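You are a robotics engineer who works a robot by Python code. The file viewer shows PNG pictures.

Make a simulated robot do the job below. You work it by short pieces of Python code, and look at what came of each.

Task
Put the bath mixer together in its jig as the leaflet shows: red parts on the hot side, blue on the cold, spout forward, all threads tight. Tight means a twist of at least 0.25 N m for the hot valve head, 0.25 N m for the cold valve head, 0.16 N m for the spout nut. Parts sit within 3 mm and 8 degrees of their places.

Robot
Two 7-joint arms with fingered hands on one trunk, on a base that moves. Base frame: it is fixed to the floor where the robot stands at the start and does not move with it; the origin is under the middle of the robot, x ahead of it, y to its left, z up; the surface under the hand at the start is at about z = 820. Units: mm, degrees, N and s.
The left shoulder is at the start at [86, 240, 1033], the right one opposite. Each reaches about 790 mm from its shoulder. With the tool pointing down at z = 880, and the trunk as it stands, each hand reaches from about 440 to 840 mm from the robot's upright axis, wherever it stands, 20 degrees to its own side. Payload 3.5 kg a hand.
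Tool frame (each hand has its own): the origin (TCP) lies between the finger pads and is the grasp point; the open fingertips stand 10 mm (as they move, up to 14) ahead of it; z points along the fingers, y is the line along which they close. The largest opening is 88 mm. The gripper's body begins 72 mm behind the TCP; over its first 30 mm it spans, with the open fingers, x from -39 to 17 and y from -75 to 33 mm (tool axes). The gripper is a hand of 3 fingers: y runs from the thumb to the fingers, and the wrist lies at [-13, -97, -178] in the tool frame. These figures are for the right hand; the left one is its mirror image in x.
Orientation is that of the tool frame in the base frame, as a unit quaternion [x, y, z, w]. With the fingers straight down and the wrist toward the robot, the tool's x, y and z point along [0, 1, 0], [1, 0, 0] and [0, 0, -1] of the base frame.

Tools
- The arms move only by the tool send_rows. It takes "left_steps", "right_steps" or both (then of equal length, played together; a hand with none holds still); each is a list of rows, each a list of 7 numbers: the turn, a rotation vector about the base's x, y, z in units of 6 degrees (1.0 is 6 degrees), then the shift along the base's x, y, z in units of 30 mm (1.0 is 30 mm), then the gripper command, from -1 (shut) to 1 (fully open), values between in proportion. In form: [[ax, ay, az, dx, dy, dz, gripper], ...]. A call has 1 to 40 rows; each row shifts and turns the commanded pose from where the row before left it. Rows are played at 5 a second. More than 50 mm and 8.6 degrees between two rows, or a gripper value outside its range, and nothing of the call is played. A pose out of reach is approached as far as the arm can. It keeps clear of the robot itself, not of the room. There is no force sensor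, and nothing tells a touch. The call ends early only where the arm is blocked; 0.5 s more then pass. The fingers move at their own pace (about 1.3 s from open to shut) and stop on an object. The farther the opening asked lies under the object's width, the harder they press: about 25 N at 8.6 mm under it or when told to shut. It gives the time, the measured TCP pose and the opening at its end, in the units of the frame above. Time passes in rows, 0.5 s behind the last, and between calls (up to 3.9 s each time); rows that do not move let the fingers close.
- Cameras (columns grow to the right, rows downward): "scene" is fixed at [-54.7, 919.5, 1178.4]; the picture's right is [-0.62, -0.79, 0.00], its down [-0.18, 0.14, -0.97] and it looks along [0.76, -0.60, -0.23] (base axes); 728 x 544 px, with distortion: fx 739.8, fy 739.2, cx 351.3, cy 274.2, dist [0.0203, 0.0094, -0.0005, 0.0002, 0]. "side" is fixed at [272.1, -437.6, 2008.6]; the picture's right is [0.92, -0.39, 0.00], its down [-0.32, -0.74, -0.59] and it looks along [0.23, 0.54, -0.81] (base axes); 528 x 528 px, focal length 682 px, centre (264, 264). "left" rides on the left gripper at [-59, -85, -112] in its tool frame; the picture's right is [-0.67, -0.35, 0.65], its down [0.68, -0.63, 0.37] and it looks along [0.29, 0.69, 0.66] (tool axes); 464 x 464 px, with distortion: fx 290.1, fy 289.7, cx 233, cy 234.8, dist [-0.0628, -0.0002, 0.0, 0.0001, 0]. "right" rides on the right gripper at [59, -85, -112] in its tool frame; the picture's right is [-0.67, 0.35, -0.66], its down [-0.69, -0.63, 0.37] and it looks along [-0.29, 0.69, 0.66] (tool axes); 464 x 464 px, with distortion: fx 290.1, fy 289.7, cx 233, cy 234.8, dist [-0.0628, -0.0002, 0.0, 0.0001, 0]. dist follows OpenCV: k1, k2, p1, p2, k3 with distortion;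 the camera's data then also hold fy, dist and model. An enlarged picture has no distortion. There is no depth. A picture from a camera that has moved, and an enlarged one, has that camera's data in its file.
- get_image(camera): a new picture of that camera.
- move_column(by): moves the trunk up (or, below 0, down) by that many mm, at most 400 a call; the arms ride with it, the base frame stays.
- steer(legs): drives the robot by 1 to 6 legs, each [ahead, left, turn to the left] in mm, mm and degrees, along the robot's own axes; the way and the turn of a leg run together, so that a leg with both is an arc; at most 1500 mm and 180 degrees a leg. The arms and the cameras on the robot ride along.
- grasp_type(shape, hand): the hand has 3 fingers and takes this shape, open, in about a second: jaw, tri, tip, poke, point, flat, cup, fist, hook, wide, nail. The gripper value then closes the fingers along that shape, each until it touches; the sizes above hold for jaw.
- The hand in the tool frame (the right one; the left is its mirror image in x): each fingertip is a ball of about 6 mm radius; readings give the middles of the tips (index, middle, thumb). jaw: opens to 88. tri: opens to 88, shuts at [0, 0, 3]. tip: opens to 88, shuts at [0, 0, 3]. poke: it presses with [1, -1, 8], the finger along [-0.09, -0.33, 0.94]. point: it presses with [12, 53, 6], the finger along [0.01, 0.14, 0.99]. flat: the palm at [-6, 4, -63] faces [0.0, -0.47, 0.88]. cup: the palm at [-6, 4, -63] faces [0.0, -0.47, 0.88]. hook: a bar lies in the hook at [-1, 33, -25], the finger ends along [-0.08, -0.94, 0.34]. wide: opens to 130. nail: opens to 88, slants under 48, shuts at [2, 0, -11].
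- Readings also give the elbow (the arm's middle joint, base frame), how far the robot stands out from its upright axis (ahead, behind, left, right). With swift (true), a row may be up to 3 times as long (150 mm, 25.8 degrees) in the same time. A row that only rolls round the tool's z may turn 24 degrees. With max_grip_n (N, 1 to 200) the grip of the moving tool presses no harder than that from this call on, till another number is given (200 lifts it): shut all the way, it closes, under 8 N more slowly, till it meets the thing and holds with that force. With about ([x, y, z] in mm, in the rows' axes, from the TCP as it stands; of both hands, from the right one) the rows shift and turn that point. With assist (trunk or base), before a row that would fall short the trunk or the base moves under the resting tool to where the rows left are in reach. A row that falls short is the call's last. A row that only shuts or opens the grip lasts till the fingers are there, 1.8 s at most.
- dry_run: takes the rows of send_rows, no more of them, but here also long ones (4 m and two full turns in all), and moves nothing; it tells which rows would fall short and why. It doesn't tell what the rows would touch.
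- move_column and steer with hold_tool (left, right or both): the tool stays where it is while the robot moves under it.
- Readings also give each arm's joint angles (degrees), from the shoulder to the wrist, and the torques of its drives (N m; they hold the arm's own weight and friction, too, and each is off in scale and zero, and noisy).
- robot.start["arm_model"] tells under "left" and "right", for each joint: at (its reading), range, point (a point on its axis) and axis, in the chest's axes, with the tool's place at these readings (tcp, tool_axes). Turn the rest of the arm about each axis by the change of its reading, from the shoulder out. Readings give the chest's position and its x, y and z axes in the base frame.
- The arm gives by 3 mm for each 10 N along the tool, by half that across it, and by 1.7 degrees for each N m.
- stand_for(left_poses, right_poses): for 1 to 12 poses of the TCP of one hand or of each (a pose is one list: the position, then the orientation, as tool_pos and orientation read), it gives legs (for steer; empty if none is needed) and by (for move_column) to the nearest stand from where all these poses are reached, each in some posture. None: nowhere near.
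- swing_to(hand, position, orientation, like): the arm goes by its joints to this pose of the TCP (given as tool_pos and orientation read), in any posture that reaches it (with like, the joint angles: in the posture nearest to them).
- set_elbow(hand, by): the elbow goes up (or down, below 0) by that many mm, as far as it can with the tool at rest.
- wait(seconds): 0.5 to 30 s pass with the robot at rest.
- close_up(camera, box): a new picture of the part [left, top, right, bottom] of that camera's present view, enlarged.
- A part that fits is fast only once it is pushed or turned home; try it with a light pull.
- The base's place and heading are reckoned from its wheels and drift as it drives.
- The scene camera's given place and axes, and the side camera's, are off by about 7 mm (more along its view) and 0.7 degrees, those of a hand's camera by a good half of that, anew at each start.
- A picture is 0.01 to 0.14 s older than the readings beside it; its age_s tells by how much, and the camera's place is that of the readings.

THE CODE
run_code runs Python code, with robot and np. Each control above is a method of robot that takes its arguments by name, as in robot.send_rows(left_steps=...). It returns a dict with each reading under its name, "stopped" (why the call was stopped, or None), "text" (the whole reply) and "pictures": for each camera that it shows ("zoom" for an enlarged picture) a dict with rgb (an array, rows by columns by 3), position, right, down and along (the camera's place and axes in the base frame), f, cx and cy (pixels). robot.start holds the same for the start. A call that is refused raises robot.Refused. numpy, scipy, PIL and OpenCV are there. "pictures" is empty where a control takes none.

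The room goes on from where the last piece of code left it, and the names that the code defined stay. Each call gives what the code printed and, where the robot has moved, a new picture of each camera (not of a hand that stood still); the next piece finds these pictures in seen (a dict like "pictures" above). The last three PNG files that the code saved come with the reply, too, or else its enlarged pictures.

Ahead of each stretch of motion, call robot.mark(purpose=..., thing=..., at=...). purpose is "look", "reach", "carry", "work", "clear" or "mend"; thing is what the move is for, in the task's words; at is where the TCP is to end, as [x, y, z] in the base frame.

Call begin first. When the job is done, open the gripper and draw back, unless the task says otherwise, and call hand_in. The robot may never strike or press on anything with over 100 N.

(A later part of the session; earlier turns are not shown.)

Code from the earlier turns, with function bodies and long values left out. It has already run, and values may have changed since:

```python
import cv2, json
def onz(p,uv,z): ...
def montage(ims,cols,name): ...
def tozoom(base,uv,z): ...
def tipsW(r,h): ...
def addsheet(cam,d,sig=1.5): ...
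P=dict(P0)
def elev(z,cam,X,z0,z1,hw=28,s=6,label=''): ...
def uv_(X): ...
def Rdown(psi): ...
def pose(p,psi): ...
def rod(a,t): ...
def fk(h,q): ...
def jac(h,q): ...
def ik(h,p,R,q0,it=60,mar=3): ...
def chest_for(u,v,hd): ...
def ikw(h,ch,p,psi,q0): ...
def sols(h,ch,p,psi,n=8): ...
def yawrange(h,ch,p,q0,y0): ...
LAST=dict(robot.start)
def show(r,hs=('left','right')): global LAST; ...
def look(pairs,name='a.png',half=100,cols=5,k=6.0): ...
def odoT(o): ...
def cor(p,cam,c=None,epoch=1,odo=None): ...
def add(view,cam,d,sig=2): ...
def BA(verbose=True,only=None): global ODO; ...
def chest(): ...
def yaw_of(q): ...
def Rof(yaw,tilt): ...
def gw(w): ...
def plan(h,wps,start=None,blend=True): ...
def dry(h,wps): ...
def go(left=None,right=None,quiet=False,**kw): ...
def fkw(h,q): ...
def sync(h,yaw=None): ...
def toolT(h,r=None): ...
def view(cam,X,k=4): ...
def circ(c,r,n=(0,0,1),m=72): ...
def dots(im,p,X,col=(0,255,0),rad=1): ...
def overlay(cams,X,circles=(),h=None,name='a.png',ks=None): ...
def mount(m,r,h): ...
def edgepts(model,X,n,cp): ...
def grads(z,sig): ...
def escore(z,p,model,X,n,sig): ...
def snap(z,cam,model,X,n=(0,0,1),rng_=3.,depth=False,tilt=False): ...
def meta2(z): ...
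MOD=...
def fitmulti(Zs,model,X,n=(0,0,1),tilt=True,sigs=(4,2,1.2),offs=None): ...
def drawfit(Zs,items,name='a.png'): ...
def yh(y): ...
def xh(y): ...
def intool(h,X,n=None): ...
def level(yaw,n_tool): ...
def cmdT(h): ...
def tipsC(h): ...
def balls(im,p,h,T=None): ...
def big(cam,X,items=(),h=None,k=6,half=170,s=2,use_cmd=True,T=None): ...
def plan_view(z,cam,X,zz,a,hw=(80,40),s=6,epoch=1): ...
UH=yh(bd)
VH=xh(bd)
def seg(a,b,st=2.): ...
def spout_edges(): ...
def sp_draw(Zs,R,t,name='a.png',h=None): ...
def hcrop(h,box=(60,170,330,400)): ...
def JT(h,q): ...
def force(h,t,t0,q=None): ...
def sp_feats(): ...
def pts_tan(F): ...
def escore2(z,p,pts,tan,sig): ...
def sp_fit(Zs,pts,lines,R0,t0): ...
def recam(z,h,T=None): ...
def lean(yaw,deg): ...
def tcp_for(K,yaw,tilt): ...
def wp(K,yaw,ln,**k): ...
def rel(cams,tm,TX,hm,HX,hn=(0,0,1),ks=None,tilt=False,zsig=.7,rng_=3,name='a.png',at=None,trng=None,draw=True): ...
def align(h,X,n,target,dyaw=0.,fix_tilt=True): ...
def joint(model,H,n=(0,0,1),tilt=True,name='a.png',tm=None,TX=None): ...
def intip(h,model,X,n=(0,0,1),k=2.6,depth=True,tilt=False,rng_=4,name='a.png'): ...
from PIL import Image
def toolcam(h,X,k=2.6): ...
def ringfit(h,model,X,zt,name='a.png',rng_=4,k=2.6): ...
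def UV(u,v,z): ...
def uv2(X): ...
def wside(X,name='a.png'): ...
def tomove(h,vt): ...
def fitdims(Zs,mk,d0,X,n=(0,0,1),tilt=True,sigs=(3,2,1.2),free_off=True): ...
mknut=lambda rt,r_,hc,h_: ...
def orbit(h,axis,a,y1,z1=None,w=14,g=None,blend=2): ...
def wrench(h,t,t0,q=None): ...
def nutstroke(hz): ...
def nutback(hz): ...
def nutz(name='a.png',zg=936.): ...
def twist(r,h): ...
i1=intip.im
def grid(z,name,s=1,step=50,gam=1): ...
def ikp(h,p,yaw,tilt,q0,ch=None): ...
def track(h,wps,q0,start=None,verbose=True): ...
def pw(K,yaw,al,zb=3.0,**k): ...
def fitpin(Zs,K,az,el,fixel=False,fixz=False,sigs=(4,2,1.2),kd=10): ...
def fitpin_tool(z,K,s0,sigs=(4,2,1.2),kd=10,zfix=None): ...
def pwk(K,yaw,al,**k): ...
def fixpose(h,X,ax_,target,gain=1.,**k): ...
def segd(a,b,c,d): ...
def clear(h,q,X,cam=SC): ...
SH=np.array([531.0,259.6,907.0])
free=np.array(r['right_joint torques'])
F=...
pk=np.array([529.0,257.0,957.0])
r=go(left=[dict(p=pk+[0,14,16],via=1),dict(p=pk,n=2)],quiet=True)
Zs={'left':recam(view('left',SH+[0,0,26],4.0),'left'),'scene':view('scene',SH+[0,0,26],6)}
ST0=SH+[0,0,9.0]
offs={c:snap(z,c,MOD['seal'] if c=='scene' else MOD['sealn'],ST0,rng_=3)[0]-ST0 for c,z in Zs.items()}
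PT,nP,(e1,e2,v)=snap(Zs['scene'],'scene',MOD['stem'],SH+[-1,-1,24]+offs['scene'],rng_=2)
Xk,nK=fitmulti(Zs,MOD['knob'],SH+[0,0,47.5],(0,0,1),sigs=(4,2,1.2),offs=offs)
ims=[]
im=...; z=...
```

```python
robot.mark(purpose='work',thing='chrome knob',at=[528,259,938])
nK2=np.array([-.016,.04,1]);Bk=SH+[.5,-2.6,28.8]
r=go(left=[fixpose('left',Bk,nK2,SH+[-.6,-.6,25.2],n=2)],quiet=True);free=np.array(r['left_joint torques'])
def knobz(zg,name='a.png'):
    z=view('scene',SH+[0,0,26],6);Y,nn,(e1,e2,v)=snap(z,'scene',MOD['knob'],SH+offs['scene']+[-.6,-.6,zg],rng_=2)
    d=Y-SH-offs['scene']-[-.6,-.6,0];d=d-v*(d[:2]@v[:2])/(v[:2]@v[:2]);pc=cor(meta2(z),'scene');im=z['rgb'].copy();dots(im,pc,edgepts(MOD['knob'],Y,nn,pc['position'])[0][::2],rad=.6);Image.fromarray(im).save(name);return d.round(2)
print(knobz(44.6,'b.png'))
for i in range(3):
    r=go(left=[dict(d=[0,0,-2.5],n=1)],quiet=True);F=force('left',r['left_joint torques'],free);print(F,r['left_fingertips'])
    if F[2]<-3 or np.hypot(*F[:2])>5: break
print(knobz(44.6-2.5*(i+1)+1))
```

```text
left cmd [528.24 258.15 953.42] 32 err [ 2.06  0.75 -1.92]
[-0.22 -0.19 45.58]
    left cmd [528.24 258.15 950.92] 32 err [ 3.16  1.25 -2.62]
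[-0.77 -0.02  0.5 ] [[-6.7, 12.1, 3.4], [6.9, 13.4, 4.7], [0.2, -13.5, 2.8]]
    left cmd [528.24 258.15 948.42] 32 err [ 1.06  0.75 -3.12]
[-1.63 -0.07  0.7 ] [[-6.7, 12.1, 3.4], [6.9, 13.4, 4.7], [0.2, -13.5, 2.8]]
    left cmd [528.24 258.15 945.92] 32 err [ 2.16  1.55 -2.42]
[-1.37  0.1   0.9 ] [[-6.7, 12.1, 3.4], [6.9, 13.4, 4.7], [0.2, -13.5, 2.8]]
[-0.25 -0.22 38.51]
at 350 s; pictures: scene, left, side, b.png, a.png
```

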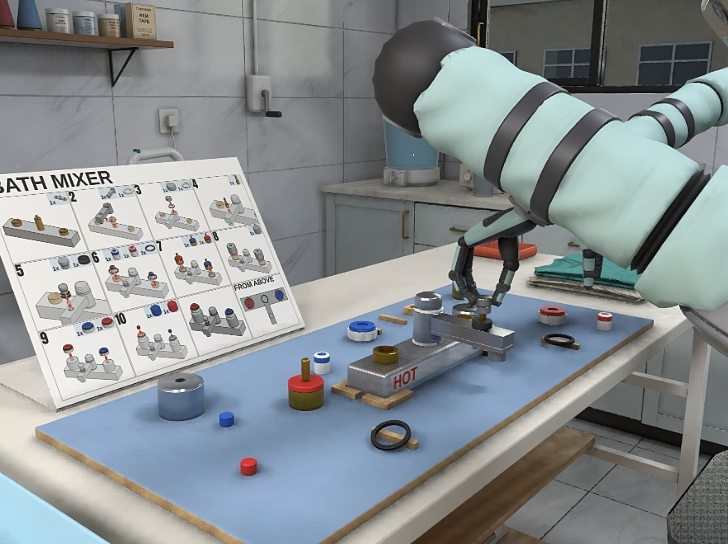

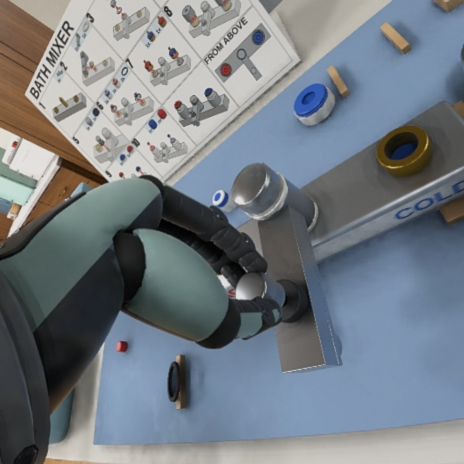

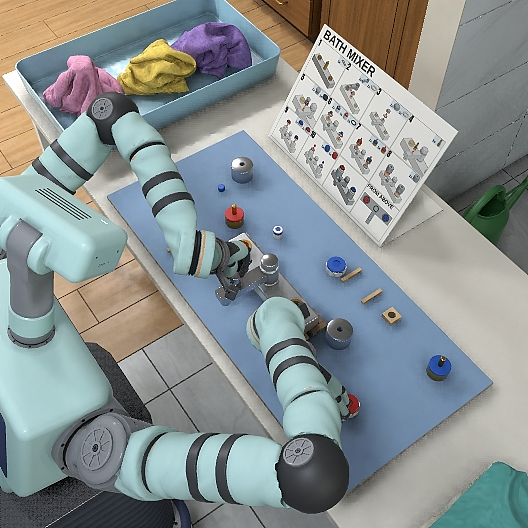

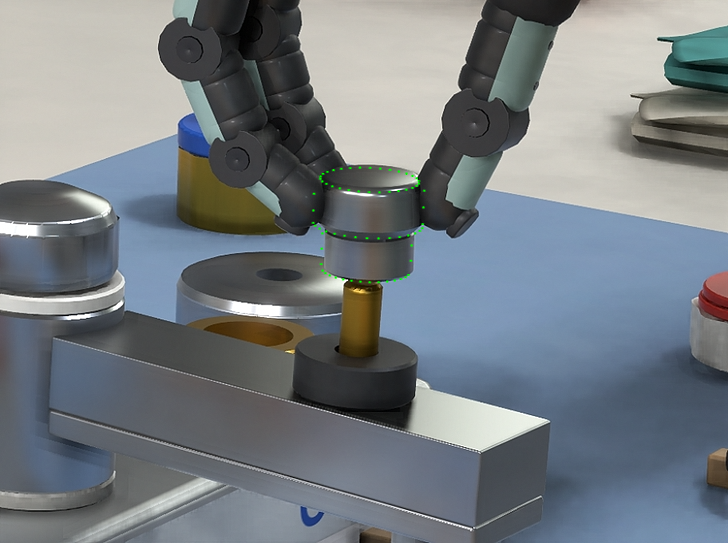

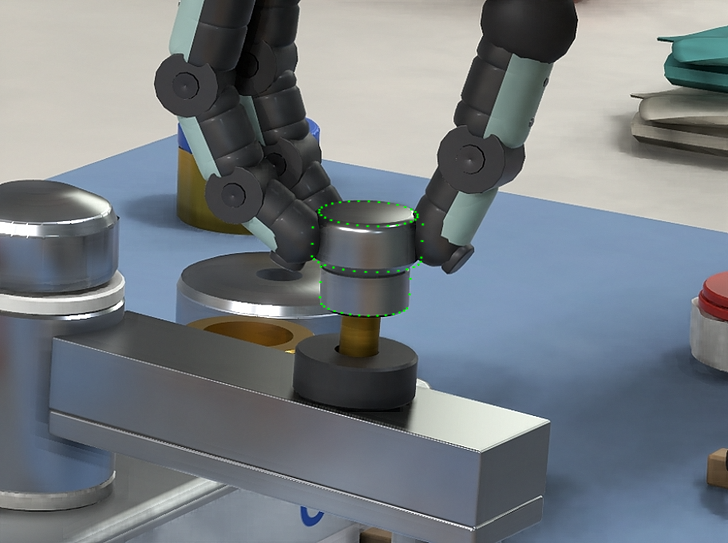

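```python
hz=38.5
for i in range(4):
    r=go(left=[dict(d=[.2,0,-2.5],n=1)],quiet=True);F=force('left',r['left_joint torques'],free);hz=knobz(hz-2)[2];print(F,r['left_fingertips'],r['left_width'],hz)
    if F[2]<-3 or np.hypot(*F[:2])>6: break
```

```text
left cmd [528.44 258.15 943.42] 32 err [ 1.96  2.05 -2.32]
[-1.81  0.31  0.09] [[-6.7, 12.1, 3.4], [6.9, 13.4, 4.7], [0.2, -13.5, 2.8]] 12.8 36.96
    left cmd [528.64 258.15 940.92] 32 err [ 3.36  1.55 -1.52]
[-2.62  0.54 -1.25] [[-7.0, 11.1, 3.3], [8.5, 14.2, 3.8], [0.2, -13.5, 2.8]] 13.0 35.27
    left cmd [528.84 258.15 938.42] 32 err [3.16 1.35 0.48]
[-2.35  0.4  -5.25] [[-7.0, 11.1, 3.3], [6.5, 13.0, 3.7], [-1.2, -14.3, 3.3]] 12.3 34.73
at 351 s; pictures: scene, left, side, a.png
```

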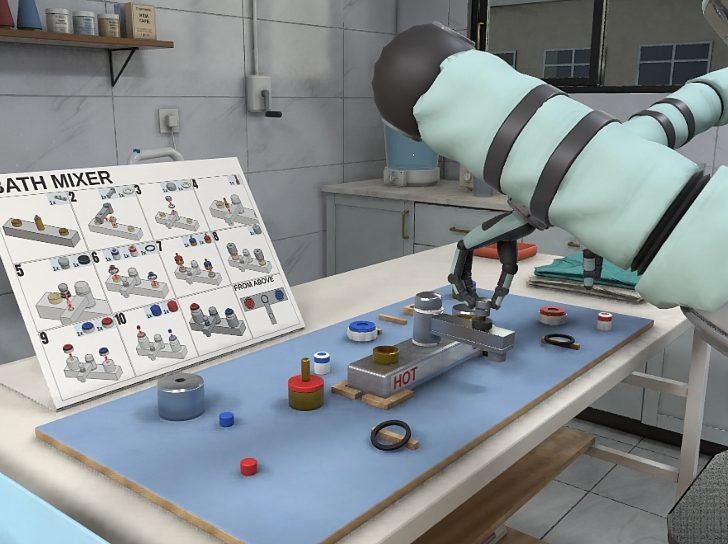

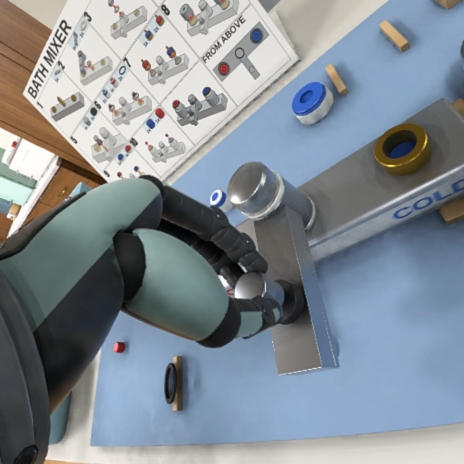

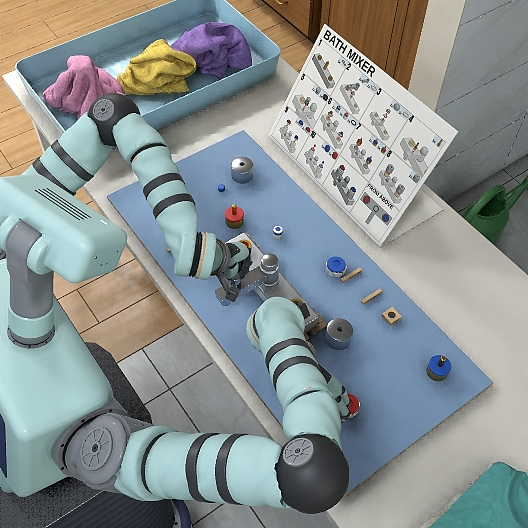

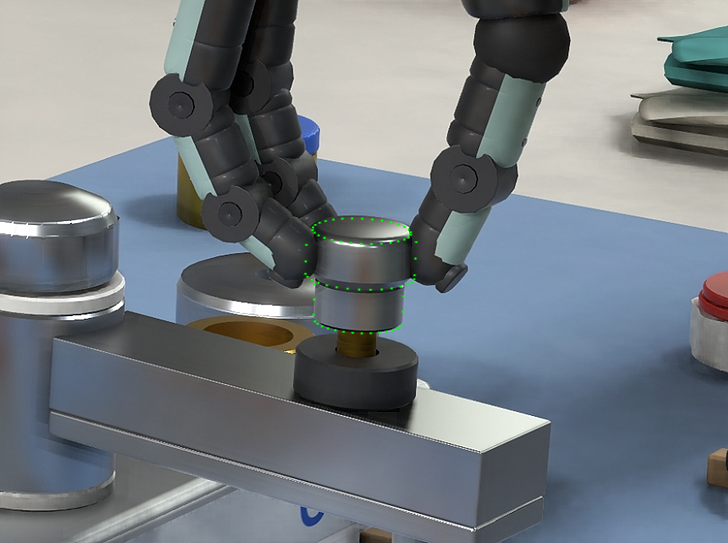

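```python
def armcorner():
    z=view('scene',SH+[0,0,26],6);g=z['rgb'].astype(np.float32).mean(2);return g
g0=armcorner()
def shift(g0,g1,box):
    a=g0[box[1]:box[3],box[0]:box[2]];b=g1[box[1]:box[3],box[0]:box[2]];return np.round(cv2.phaseCorrelate(a.astype(np.float64),b.astype(np.float64),cv2.createHanningWindow(a.shape[::-1],cv2.CV_64F))[0],2)
for i in range(4):
    r=go(left=[dict(d=[.3,0,-2.2],n=1)],quiet=True,max_grip_n=18);F=force('left',r['left_joint torques'],free);hz=knobz(hz-.7)[2];s_=shift(g0,armcorner(),(430,400,580,540))
    print(F,r['left_fingertips'],r['left_width'],hz,'arm end px',s_)
    if F[2]<-17 or abs(s_[1])>4 or r['left_width']<8: break
```

```text
left cmd [529.14 258.15 936.22] 32 err [1.26 1.65 1.58]
[-3.56  1.19 -6.97] [[-7.0, 11.1, 3.3], [8.2, 13.4, 3.0], [-0.5, -14.1, 1.0]] 13.2 34.25 arm end px [2.77 5.44]
at 352 s; pictures: scene, side, a.png
```

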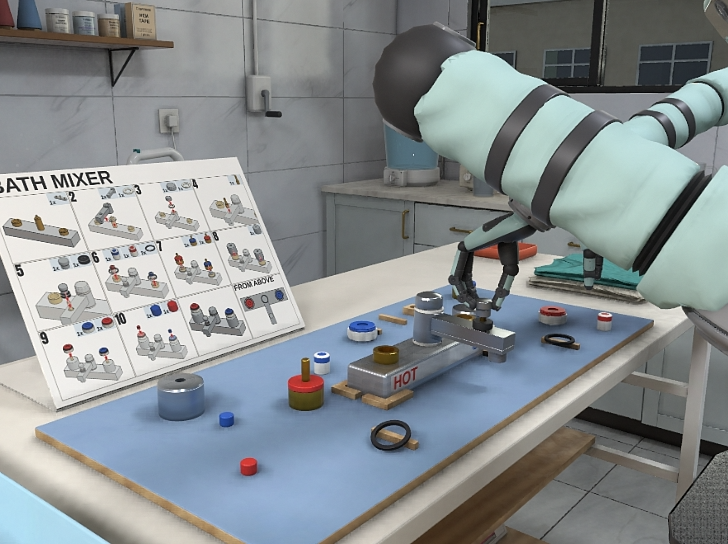

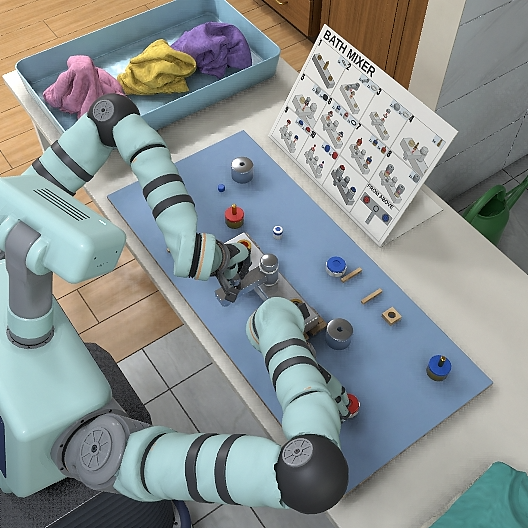

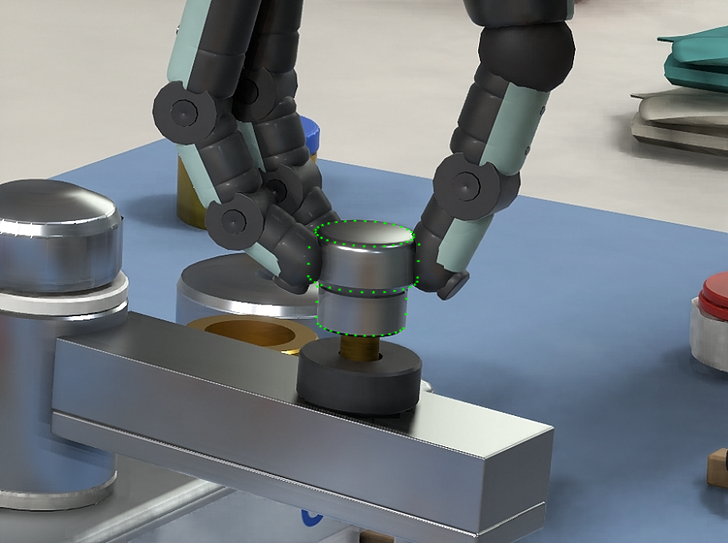

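```python
r=go(left=[dict(d=[.3,0,4.0],n=2)],quiet=True);F=force('left',r['left_joint torques'],free);print(F,knobz(34.8,'c.png'),shift(g0,armcorner(),(430,400,580,540)))
z=robot.close_up(camera='scene',box=[186,298,250,346])['pictures']['zoom'];Image.fromarray(z['rgb']).save('a.png')
ims=[]
for b_ in([75,335,125,385],[135,322,185,372],[35,275,95,335]):
    z=robot.close_up(camera='scene',box=b_)['pictures']['zoom'];ims.append(z['rgb'][:,92:636])
montage(ims,3,'b.png')
```

```text
left cmd [529.44 258.15 940.22] 32 err [ 1.96  0.75 -1.62]
[-3.47  1.19 -2.8 ] [ 0.64  0.56 34.99] [ 0.67 -0.02]
at 352 s; pictures: scene, side, c.png, a.png, b.png
```

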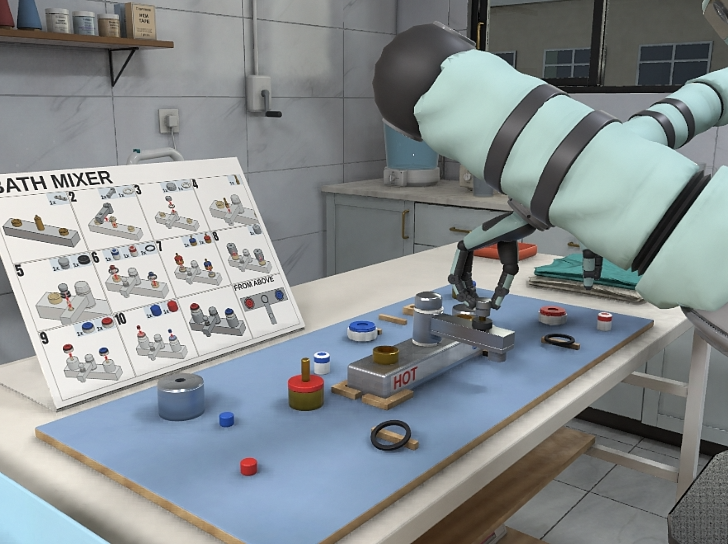

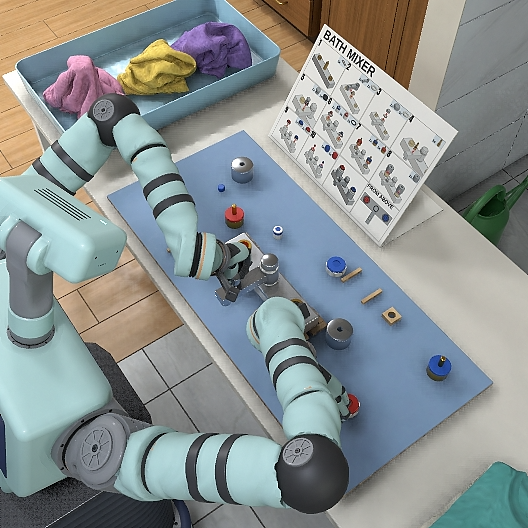

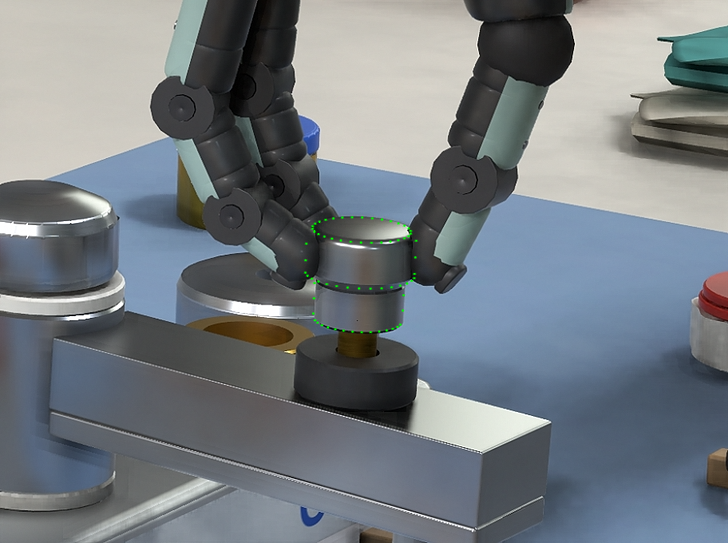

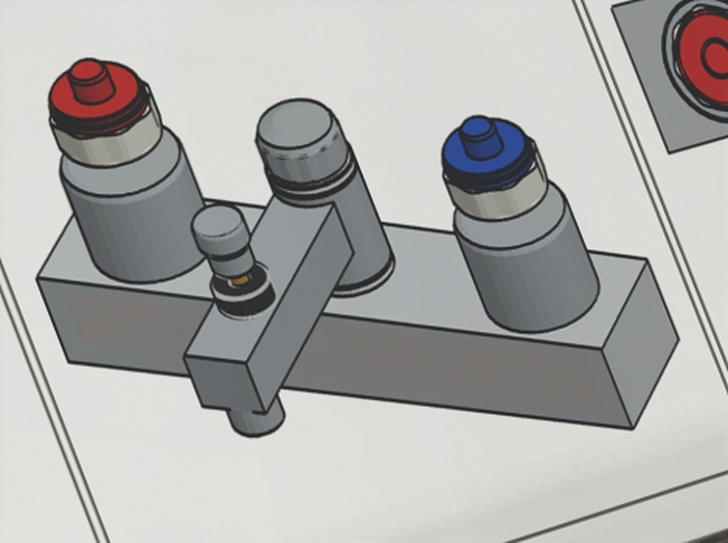

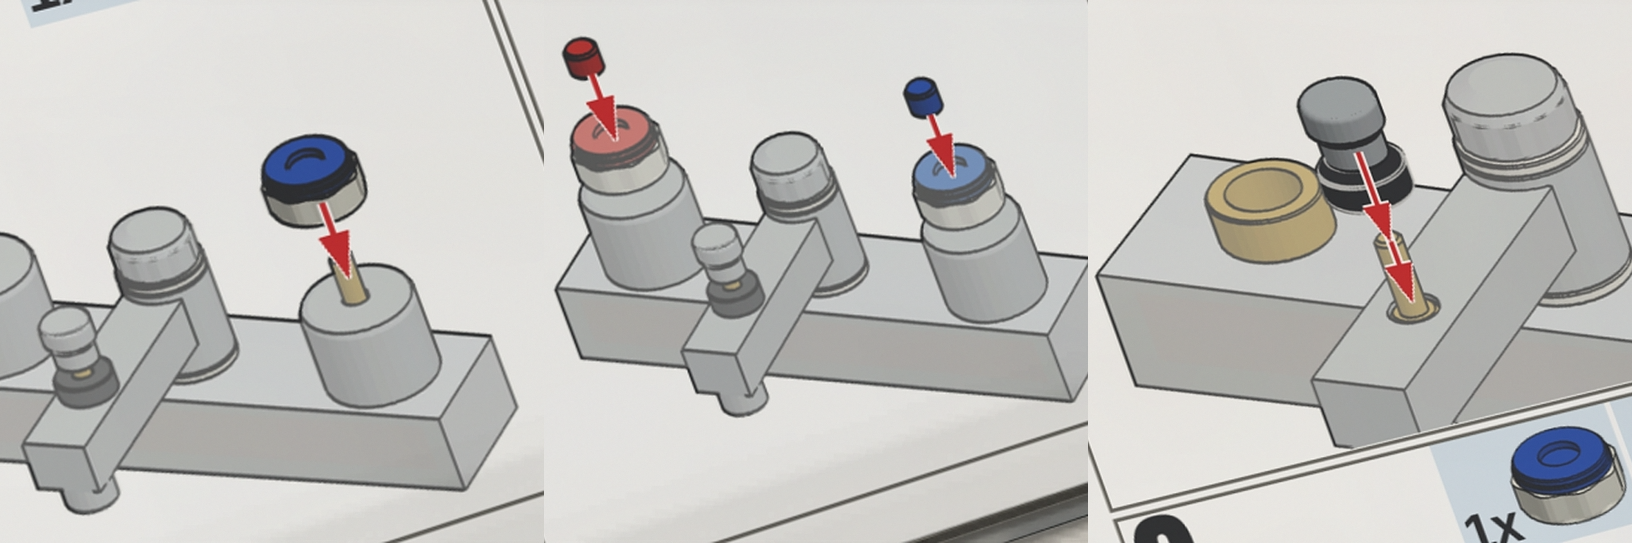

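```python
robot.mark(purpose='work',thing='chrome knob',at=[529,258,947])
r=go(left=[dict(d=[0,0,7.0],n=3)],quiet=True);F=force('left',r['left_joint torques'],free);print(F,knobz(39,'a.png'),shift(g0,armcorner(),(430,400,580,540)))
```

```text
left cmd [529.44 258.15 947.22] 32 err [ 3.06  0.95 -2.42]
[-1.17  0.3   2.91] [ 1.    0.88 39.07] [  3.61 -24.18]
at 353 s; pictures: scene, left, side, a.png
```

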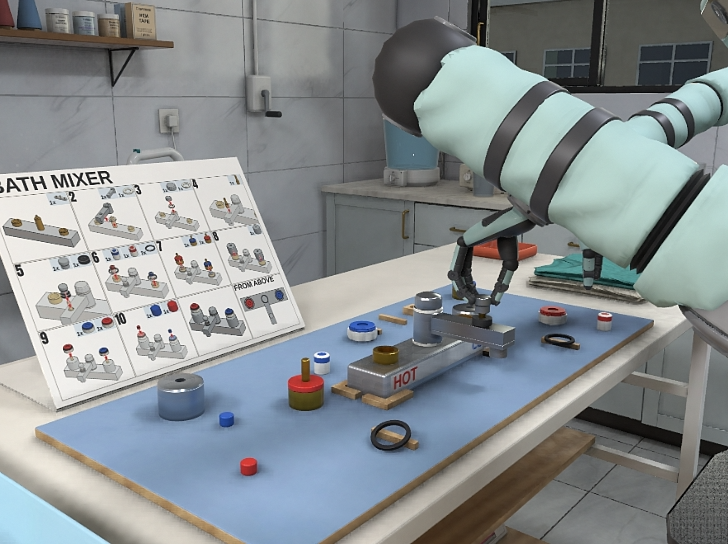

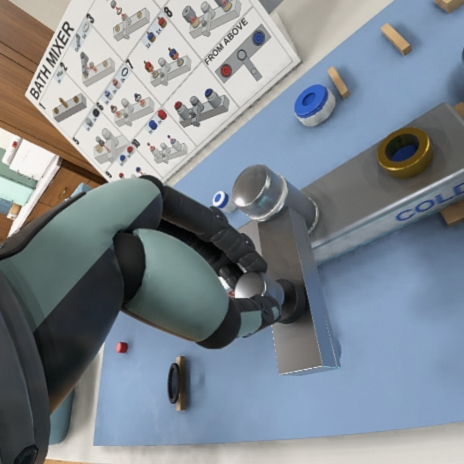

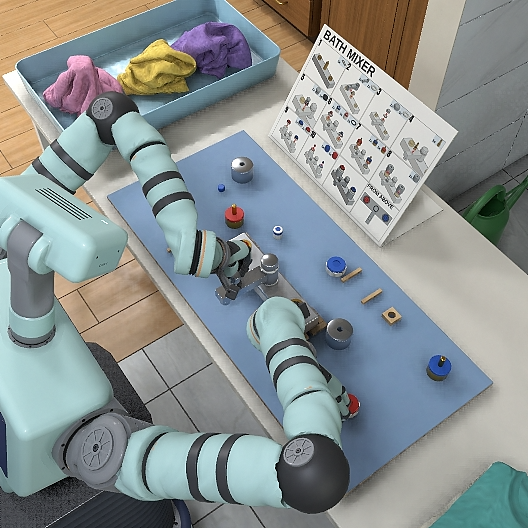

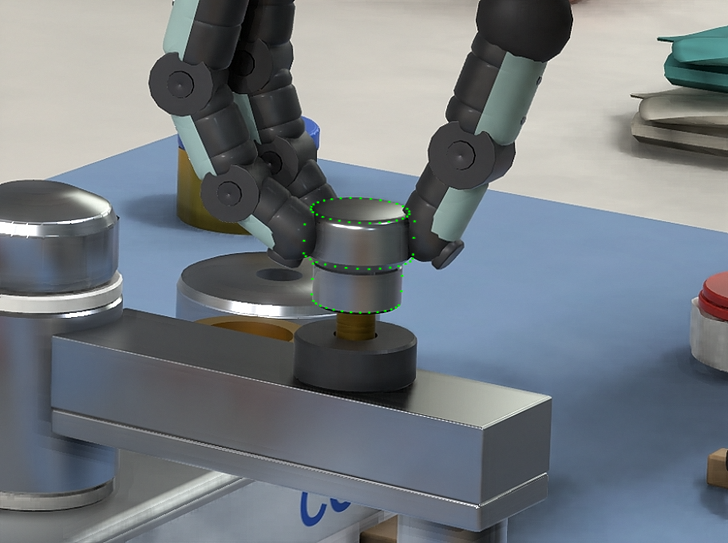

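```python
robot.mark(purpose='clear',thing='chrome knob',at=[529,258,960])
r=go(left=[dict(d=[-.5,0,-5.2],n=2),dict(g=gw(40),n=2),dict(d=[0,0,18],g=gw(50),n=1)],quiet=True,max_grip_n=200)
print(knobz(35,'c.png'),shift(g0,armcorner(),(430,400,580,540)))
MOD['oring']=[('c',0,16.5,'all'),('c',0,21,'far'),('c',-4,21,'near')]
Zs={'scene':view('scene',P['oL'],6),'side':view('side',P['oL'],6)}
n0=np.array([0,0,1.])+.44*VH
Xo,nO=fitmulti(Zs,MOD['oring'],P['oL']+[0,0,1],n0,sigs=(8,5,3,1.2));print(Xo,uv2(Xo),nO,nO@UH,nO@VH);drawfit(Zs,[(MOD['oring'],Xo,nO)])
```

```text
left cmd [528.94 258.15 960.02] 32 err [ 2.56  0.45 -2.92]
[ 0.32  0.28 34.84] [-2.32  0.47]
[473.15 459.19 843.71] [-95.  207.9 843.7] [0.03 0.28 0.96] 0.08842232585751199 0.26777650999703967
at 356 s; pictures: scene, left, side, c.png, a.png
```

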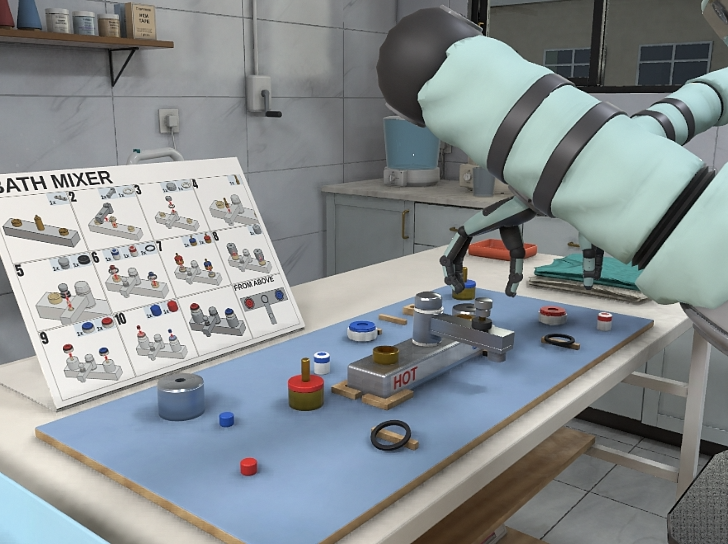

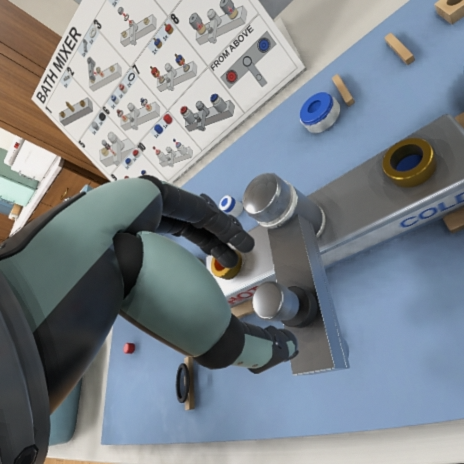

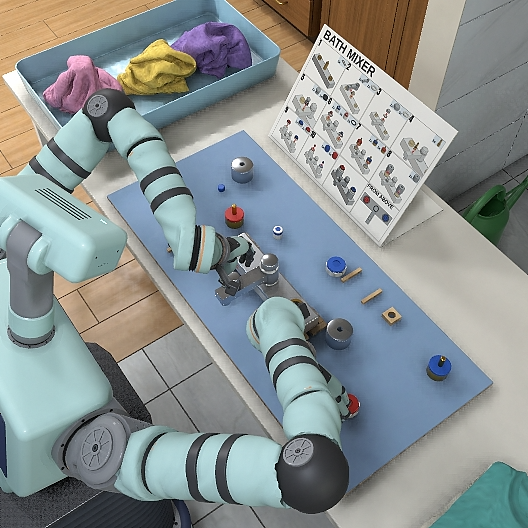

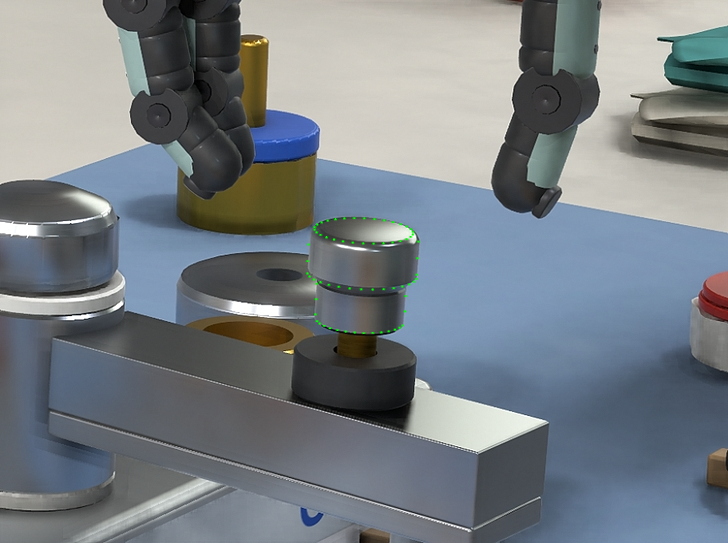

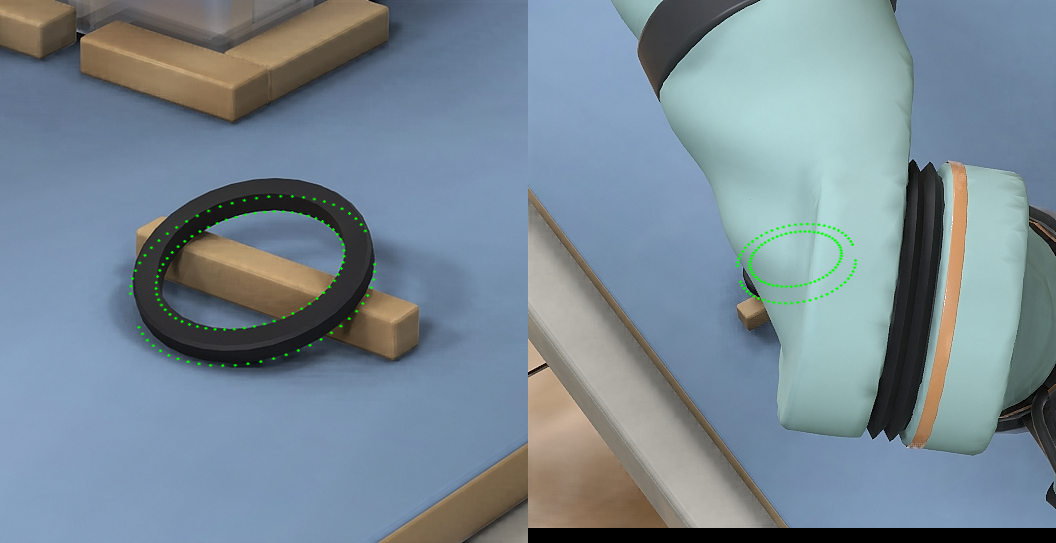

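```python
Zs={'scene':view('scene',P['oL'],6),'left':recam(view('left',P['oL'],4),'left')}
best=None
for tl_ in(.4,.47):
  for dz in(0,2):
    Xo,nO=fitmulti(Zs,MOD['oring'],np.array([473,458.5,844+dz]),np.array([0,0,1.])+tl_*VH,sigs=(5,3,1.2))
    sc_=sum(escore(Zs[c],cor(meta2(Zs[c]),c),MOD['oring'],Xo,nO,1.2) for c in Zs);print(sc_,Xo,uv2(Xo),nO@UH,nO@VH)
    if best is None or sc_>best[0]: best=(sc_,Xo,nO)
_,Xo,nO=best;drawfit(Zs,[(MOD['oring'],Xo,nO)])
pc=cor(meta2(Zs['scene']),'scene');print([uv2(onz(pc,px,840.6)) for px in[(236,228),(264,216),(495,318),(518,305)]])
```

```text
0.5599453956458966 [475.48 456.77 843.6 ] [-93.2 205.  843.6] 0.016167332115676697 0.3577788352211512
0.559956604659319 [475.48 456.77 843.6 ] [-93.2 205.  843.6] 0.016105016026738913 0.35790750434998264
0.5596628026410047 [475.48 456.78 843.59] [-93.2 205.  843.6] 0.017826425590061094 0.3585587762426946
0.5599827571679523 [475.48 456.77 843.6 ] [-93.2 205.  843.6] 0.016349610129754322 0.358415470230339
[array([-65.9, 202.4, 840.6]), array([-66.7, 195.3, 840.6]), array([-121.3,  201.9,  840.6]), array([-121.4,  195.4,  840.6])]
at 356 s; pictures: a.png
```

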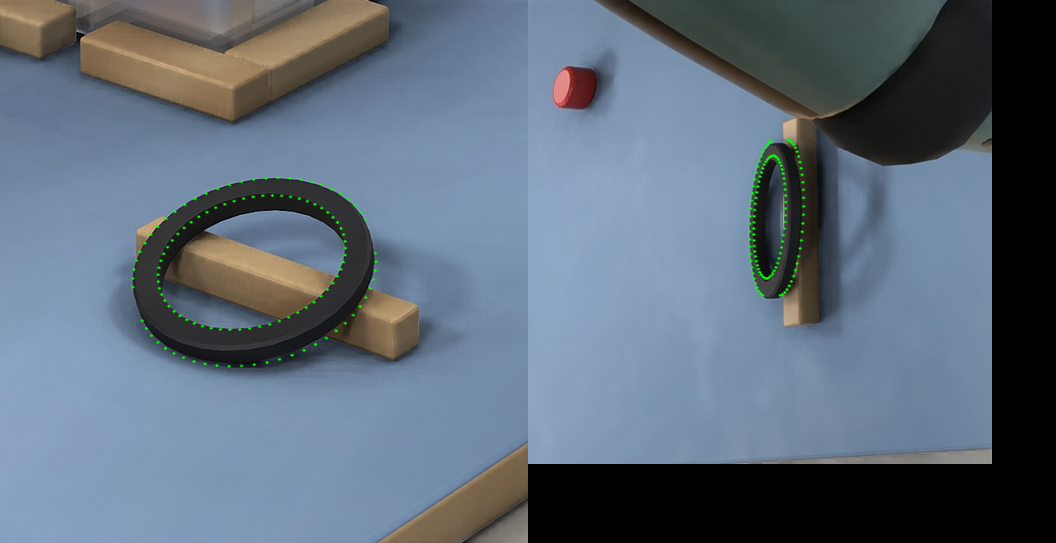

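```python
MOD['oring']=[('c',0,16.5,'all'),('c',0,20.7,'far'),('c',-3,20.7,'near')]
P['oL']=Xo.copy();YO=-78
robot.mark(purpose='reach',thing='O-rings',at=UV(-93,233,866).round().tolist())
EL=np.array([1.,1.8,-3.]);ER=np.array([-.5,-2.,0.])
pl_=UV(-93.2,232.8,862)-EL;pr_=np.array([558.8,62.3,858])-ER
r=go(left=[dict(p=[520,330,975],yaw=5,tilt=(0,0,0),n=4,via=1),dict(p=pl_+[0,0,35],yaw=YO,g=gw(52),n=9,via=1),dict(p=pl_,n=2)],
     right=[dict(n=4),dict(p=pr_+[0,0,30],yaw=YO,g=gw(54),n=5,via=1),dict(p=pr_,n=2)],quiet=True)
print(r['left_fingertips'],r['right_fingertips'],r['left_joint angles'],r['right_joint angles'])
Yl,nl,vl=intip('left',MOD['oring'],P['oL'],n=nO,name=None,tilt=True);i1=intip.im;print(Yl,nl,vl)
Yr,nr,vr=intip('right',MOD['oring'],P['oR']-[0,0,1],name=None);print(Yr,nr,vr);montage([i1,intip.im],2,'a.png')
for h,Y_ in(('left',Yl),('right',Yr)):
    p,R=toolT(h);print(h,uv2(p+R@Y_),[uv2(t) for t in tipsW(LAST,h)])
z=view('scene',P['oL'],6);im=z['rgb'].copy();balls(im,cor(meta2(z),'scene'),'left');Image.fromarray(im).save('b.png')
```

```text
Traceback (most recent call last):
  File "code177", line 6, in <module>
    r=go(left=[dict(p=[520,330,975],yaw=5,tilt=(0,0,0),n=4,via=1),dict(p=pl_+[0,0,35],yaw=YO,g=gw(52),n=9,via=1),dict(p=pl_,n=2)],
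  File "code22", line 7, in go
    r=robot.send_rows(**{k:v[i:i+40] for k,v in args.items()},**kw)
Refused: row 5 steps farther than a row can; nothing moved
at 356 s; pictures: scene, side
```

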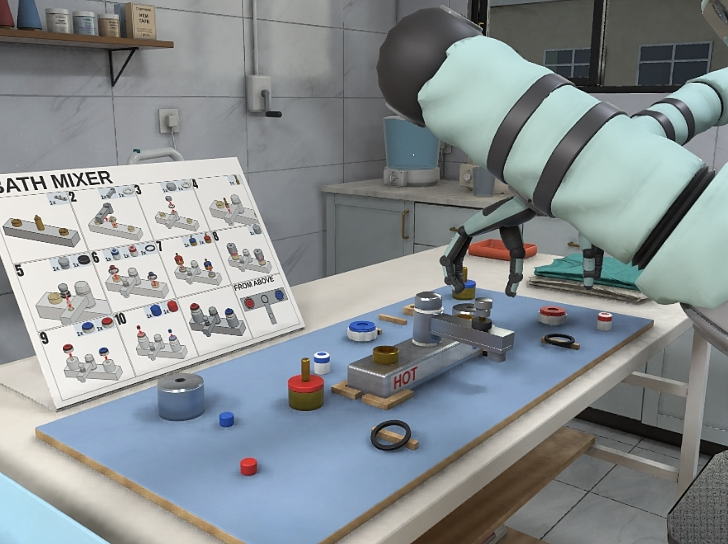

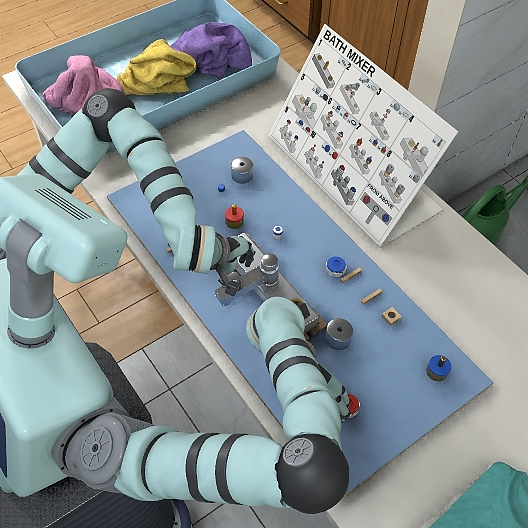

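```python
r=go(left=[dict(p=[520,330,975],yaw=2,tilt=(0,0,0),n=4,via=1),dict(p=pl_+[0,0,35],yaw=YO,g=gw(52),n=10,via=1),dict(p=pl_,n=2)],
     right=[dict(n=7),dict(p=pr_+[0,0,30],yaw=YO,g=gw(54),n=7,via=1),dict(p=pr_,n=2)],quiet=True)
print(r['left_fingertips'],r['right_fingertips'],r['left_joint angles'],r['right_joint angles'])
Yl,nl,vl=intip('left',MOD['oring'],P['oL'],n=nO,name=None,tilt=True);i1=intip.im;print(Yl,nl,vl)
Yr,nr,vr=intip('right',MOD['oring'],P['oR']-[0,0,1],name=None);print(Yr,nr,vr);montage([i1,intip.im],2,'a.png')
for h,Y_ in(('left',Yl),('right',Yr)):
    p,R=toolT(h);print(h,uv2(p+R@Y_),[uv2(t) for t in tipsW(LAST,h)])
z=view('scene',P['oL'],6);im=z['rgb'].copy();balls(im,cor(meta2(z),'scene'),'left');Image.fromarray(im).save('b.png')
```

```text
left cmd [468.66 482.13 865.  ] -78 err [ 2.34  0.47 -3.4 ]
    right cmd [559.3  64.3 858. ] -78 err [-2.9 -0.4 -0.3]
[[-6.6, 32.4, 4.6], [7.0, 32.4, 4.5], [0.0, -32.3, 2.3]] [[6.8, 32.4, 2.8], [-6.5, 33.1, 3.2], [0.4, -33.6, 3.6]] [59.6, 84.2, -38.1, 115.2, 139.9, -78.9, -27.4] [123.2, 56.3, -105.4, 120.2, -126.4, 124.7, -50.5]
[-2.93 24.73 17.83] [ 0.02 -0.35 -0.94] [0.31 0.6  0.74]
[ 2.2   0.79 12.83] [-0.  0. -1.] [-0.36  0.51  0.78]
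left [-95.2 206.5 843.8] [array([-98.9, 198.8, 857.1]), array([-85.3, 198.8, 857.1]), array([-92.1, 263.5, 859.2])]
right [ -94.2 -196.9  844.9] [array([ -89.6, -228.5,  855. ]), array([-102.9, -229.2,  854.6]), array([ -95.9, -162.5,  854. ])]
at 360 s; pictures: scene, right, left, side, a.png, b.png
```

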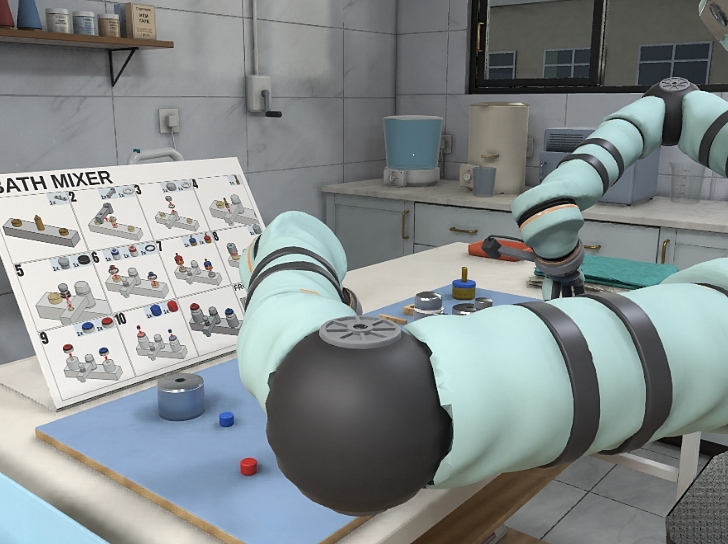

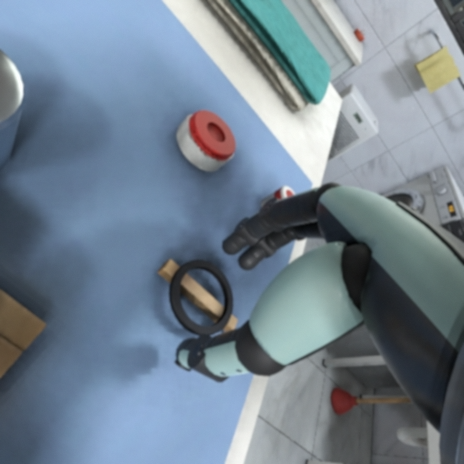

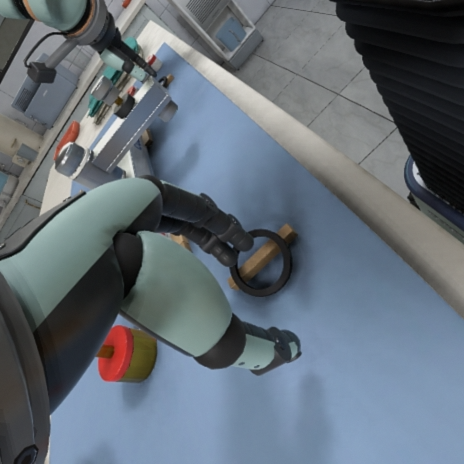

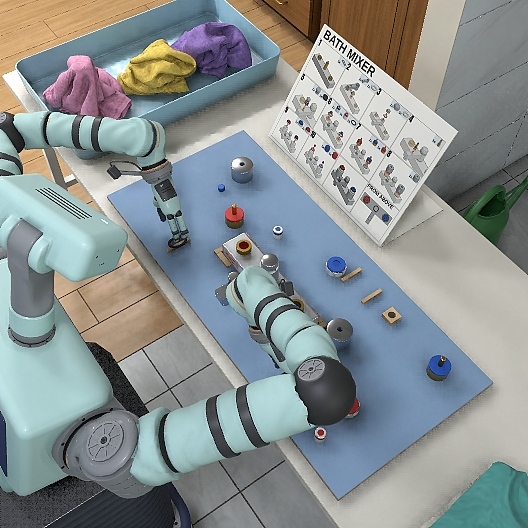

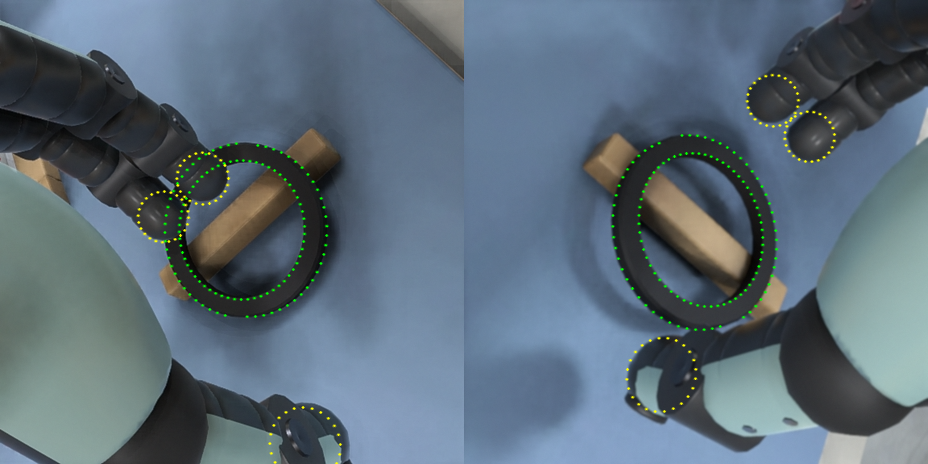

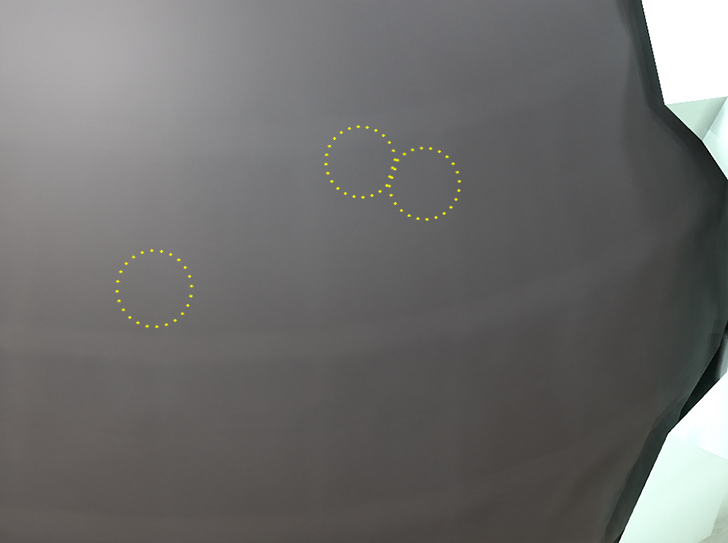

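```python
robot.mark(purpose='reach',thing='O-rings',at=UV(-93,225,849).round().tolist())
tl=lambda v_:tomove('left',v_)
r=go(left=[dict(d=tl([-2.9,-3.2,2]),n=1),dict(d=tl([0,0,7]),n=2),dict(d=tl([0,5.5,.7]),n=2),dict(d=tl([0,3.6,1.7]),n=2,hold=1),dict(d=tl([0,-1.5,-8]),n=1)],
     right=[dict(d=tomove('right',[1.7,1.0,4]),n=2),dict(d=tomove('right',[0,0,8.0]),g=gw(49),n=3)],quiet=True)
print(r['left_fingertips'],r['right_fingertips'])
Yl,nl,vl=intip('left',MOD['oring'],UV(-94,200,843.6),name=None,tilt=True,rng_=5);i1=intip.im;print(Yl,nl,vl)
Yr,nr,vr=intip('right',MOD['oring'],P['oR']-[0,0,1],name=None);print(Yr,nr,vr);montage([i1,intip.im],2,'a.png')
for h,Y_ in(('left',Yl),('right',Yr)):
    p,R=toolT(h);print(h,uv2(p+R@Y_),[uv2(t) for t in tipsW(LAST,h)])
z=view('side',P['oL'],6);im=z['rgb'].copy();balls(im,cor(meta2(z),'side'),'left');Image.fromarray(im).save('b.png')
```

```text
left cmd [466.74 477.22 861.6 ] -78 err [ 3.26  2.58 -2.7 ]
    right cmd [561.17  63.68 846.  ] -78 err [-0.67  1.42 -1.  ]
[[-6.6, 32.4, 4.6], [7.0, 32.4, 4.5], [0.0, -32.3, 2.3]] [[6.3, 30.1, 2.3], [-7.8, 29.7, 2.7], [0.5, -31.0, 2.7]]
[-1.16 23.76 13.75] [ 0.    0.01 -1.  ] [0.31 0.62 0.72]
[-1.19  0.51  1.16] [-0.  0. -1.] [-0.4   0.54  0.74]
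left [-94.9 204.9 845.2] [array([-100.4,  196.3,  854.4]), array([-86.8, 196.3, 854.4]), array([-93.7, 261. , 856.5])]
right [ -93.3 -196.3  843.8] [array([ -85.8, -225.9,  842.8]), array([ -99.9, -225.5,  842.4]), array([ -91.6, -164.8,  842.2])]
at 362 s; pictures: scene, right, left, side, a.png, b.png
```

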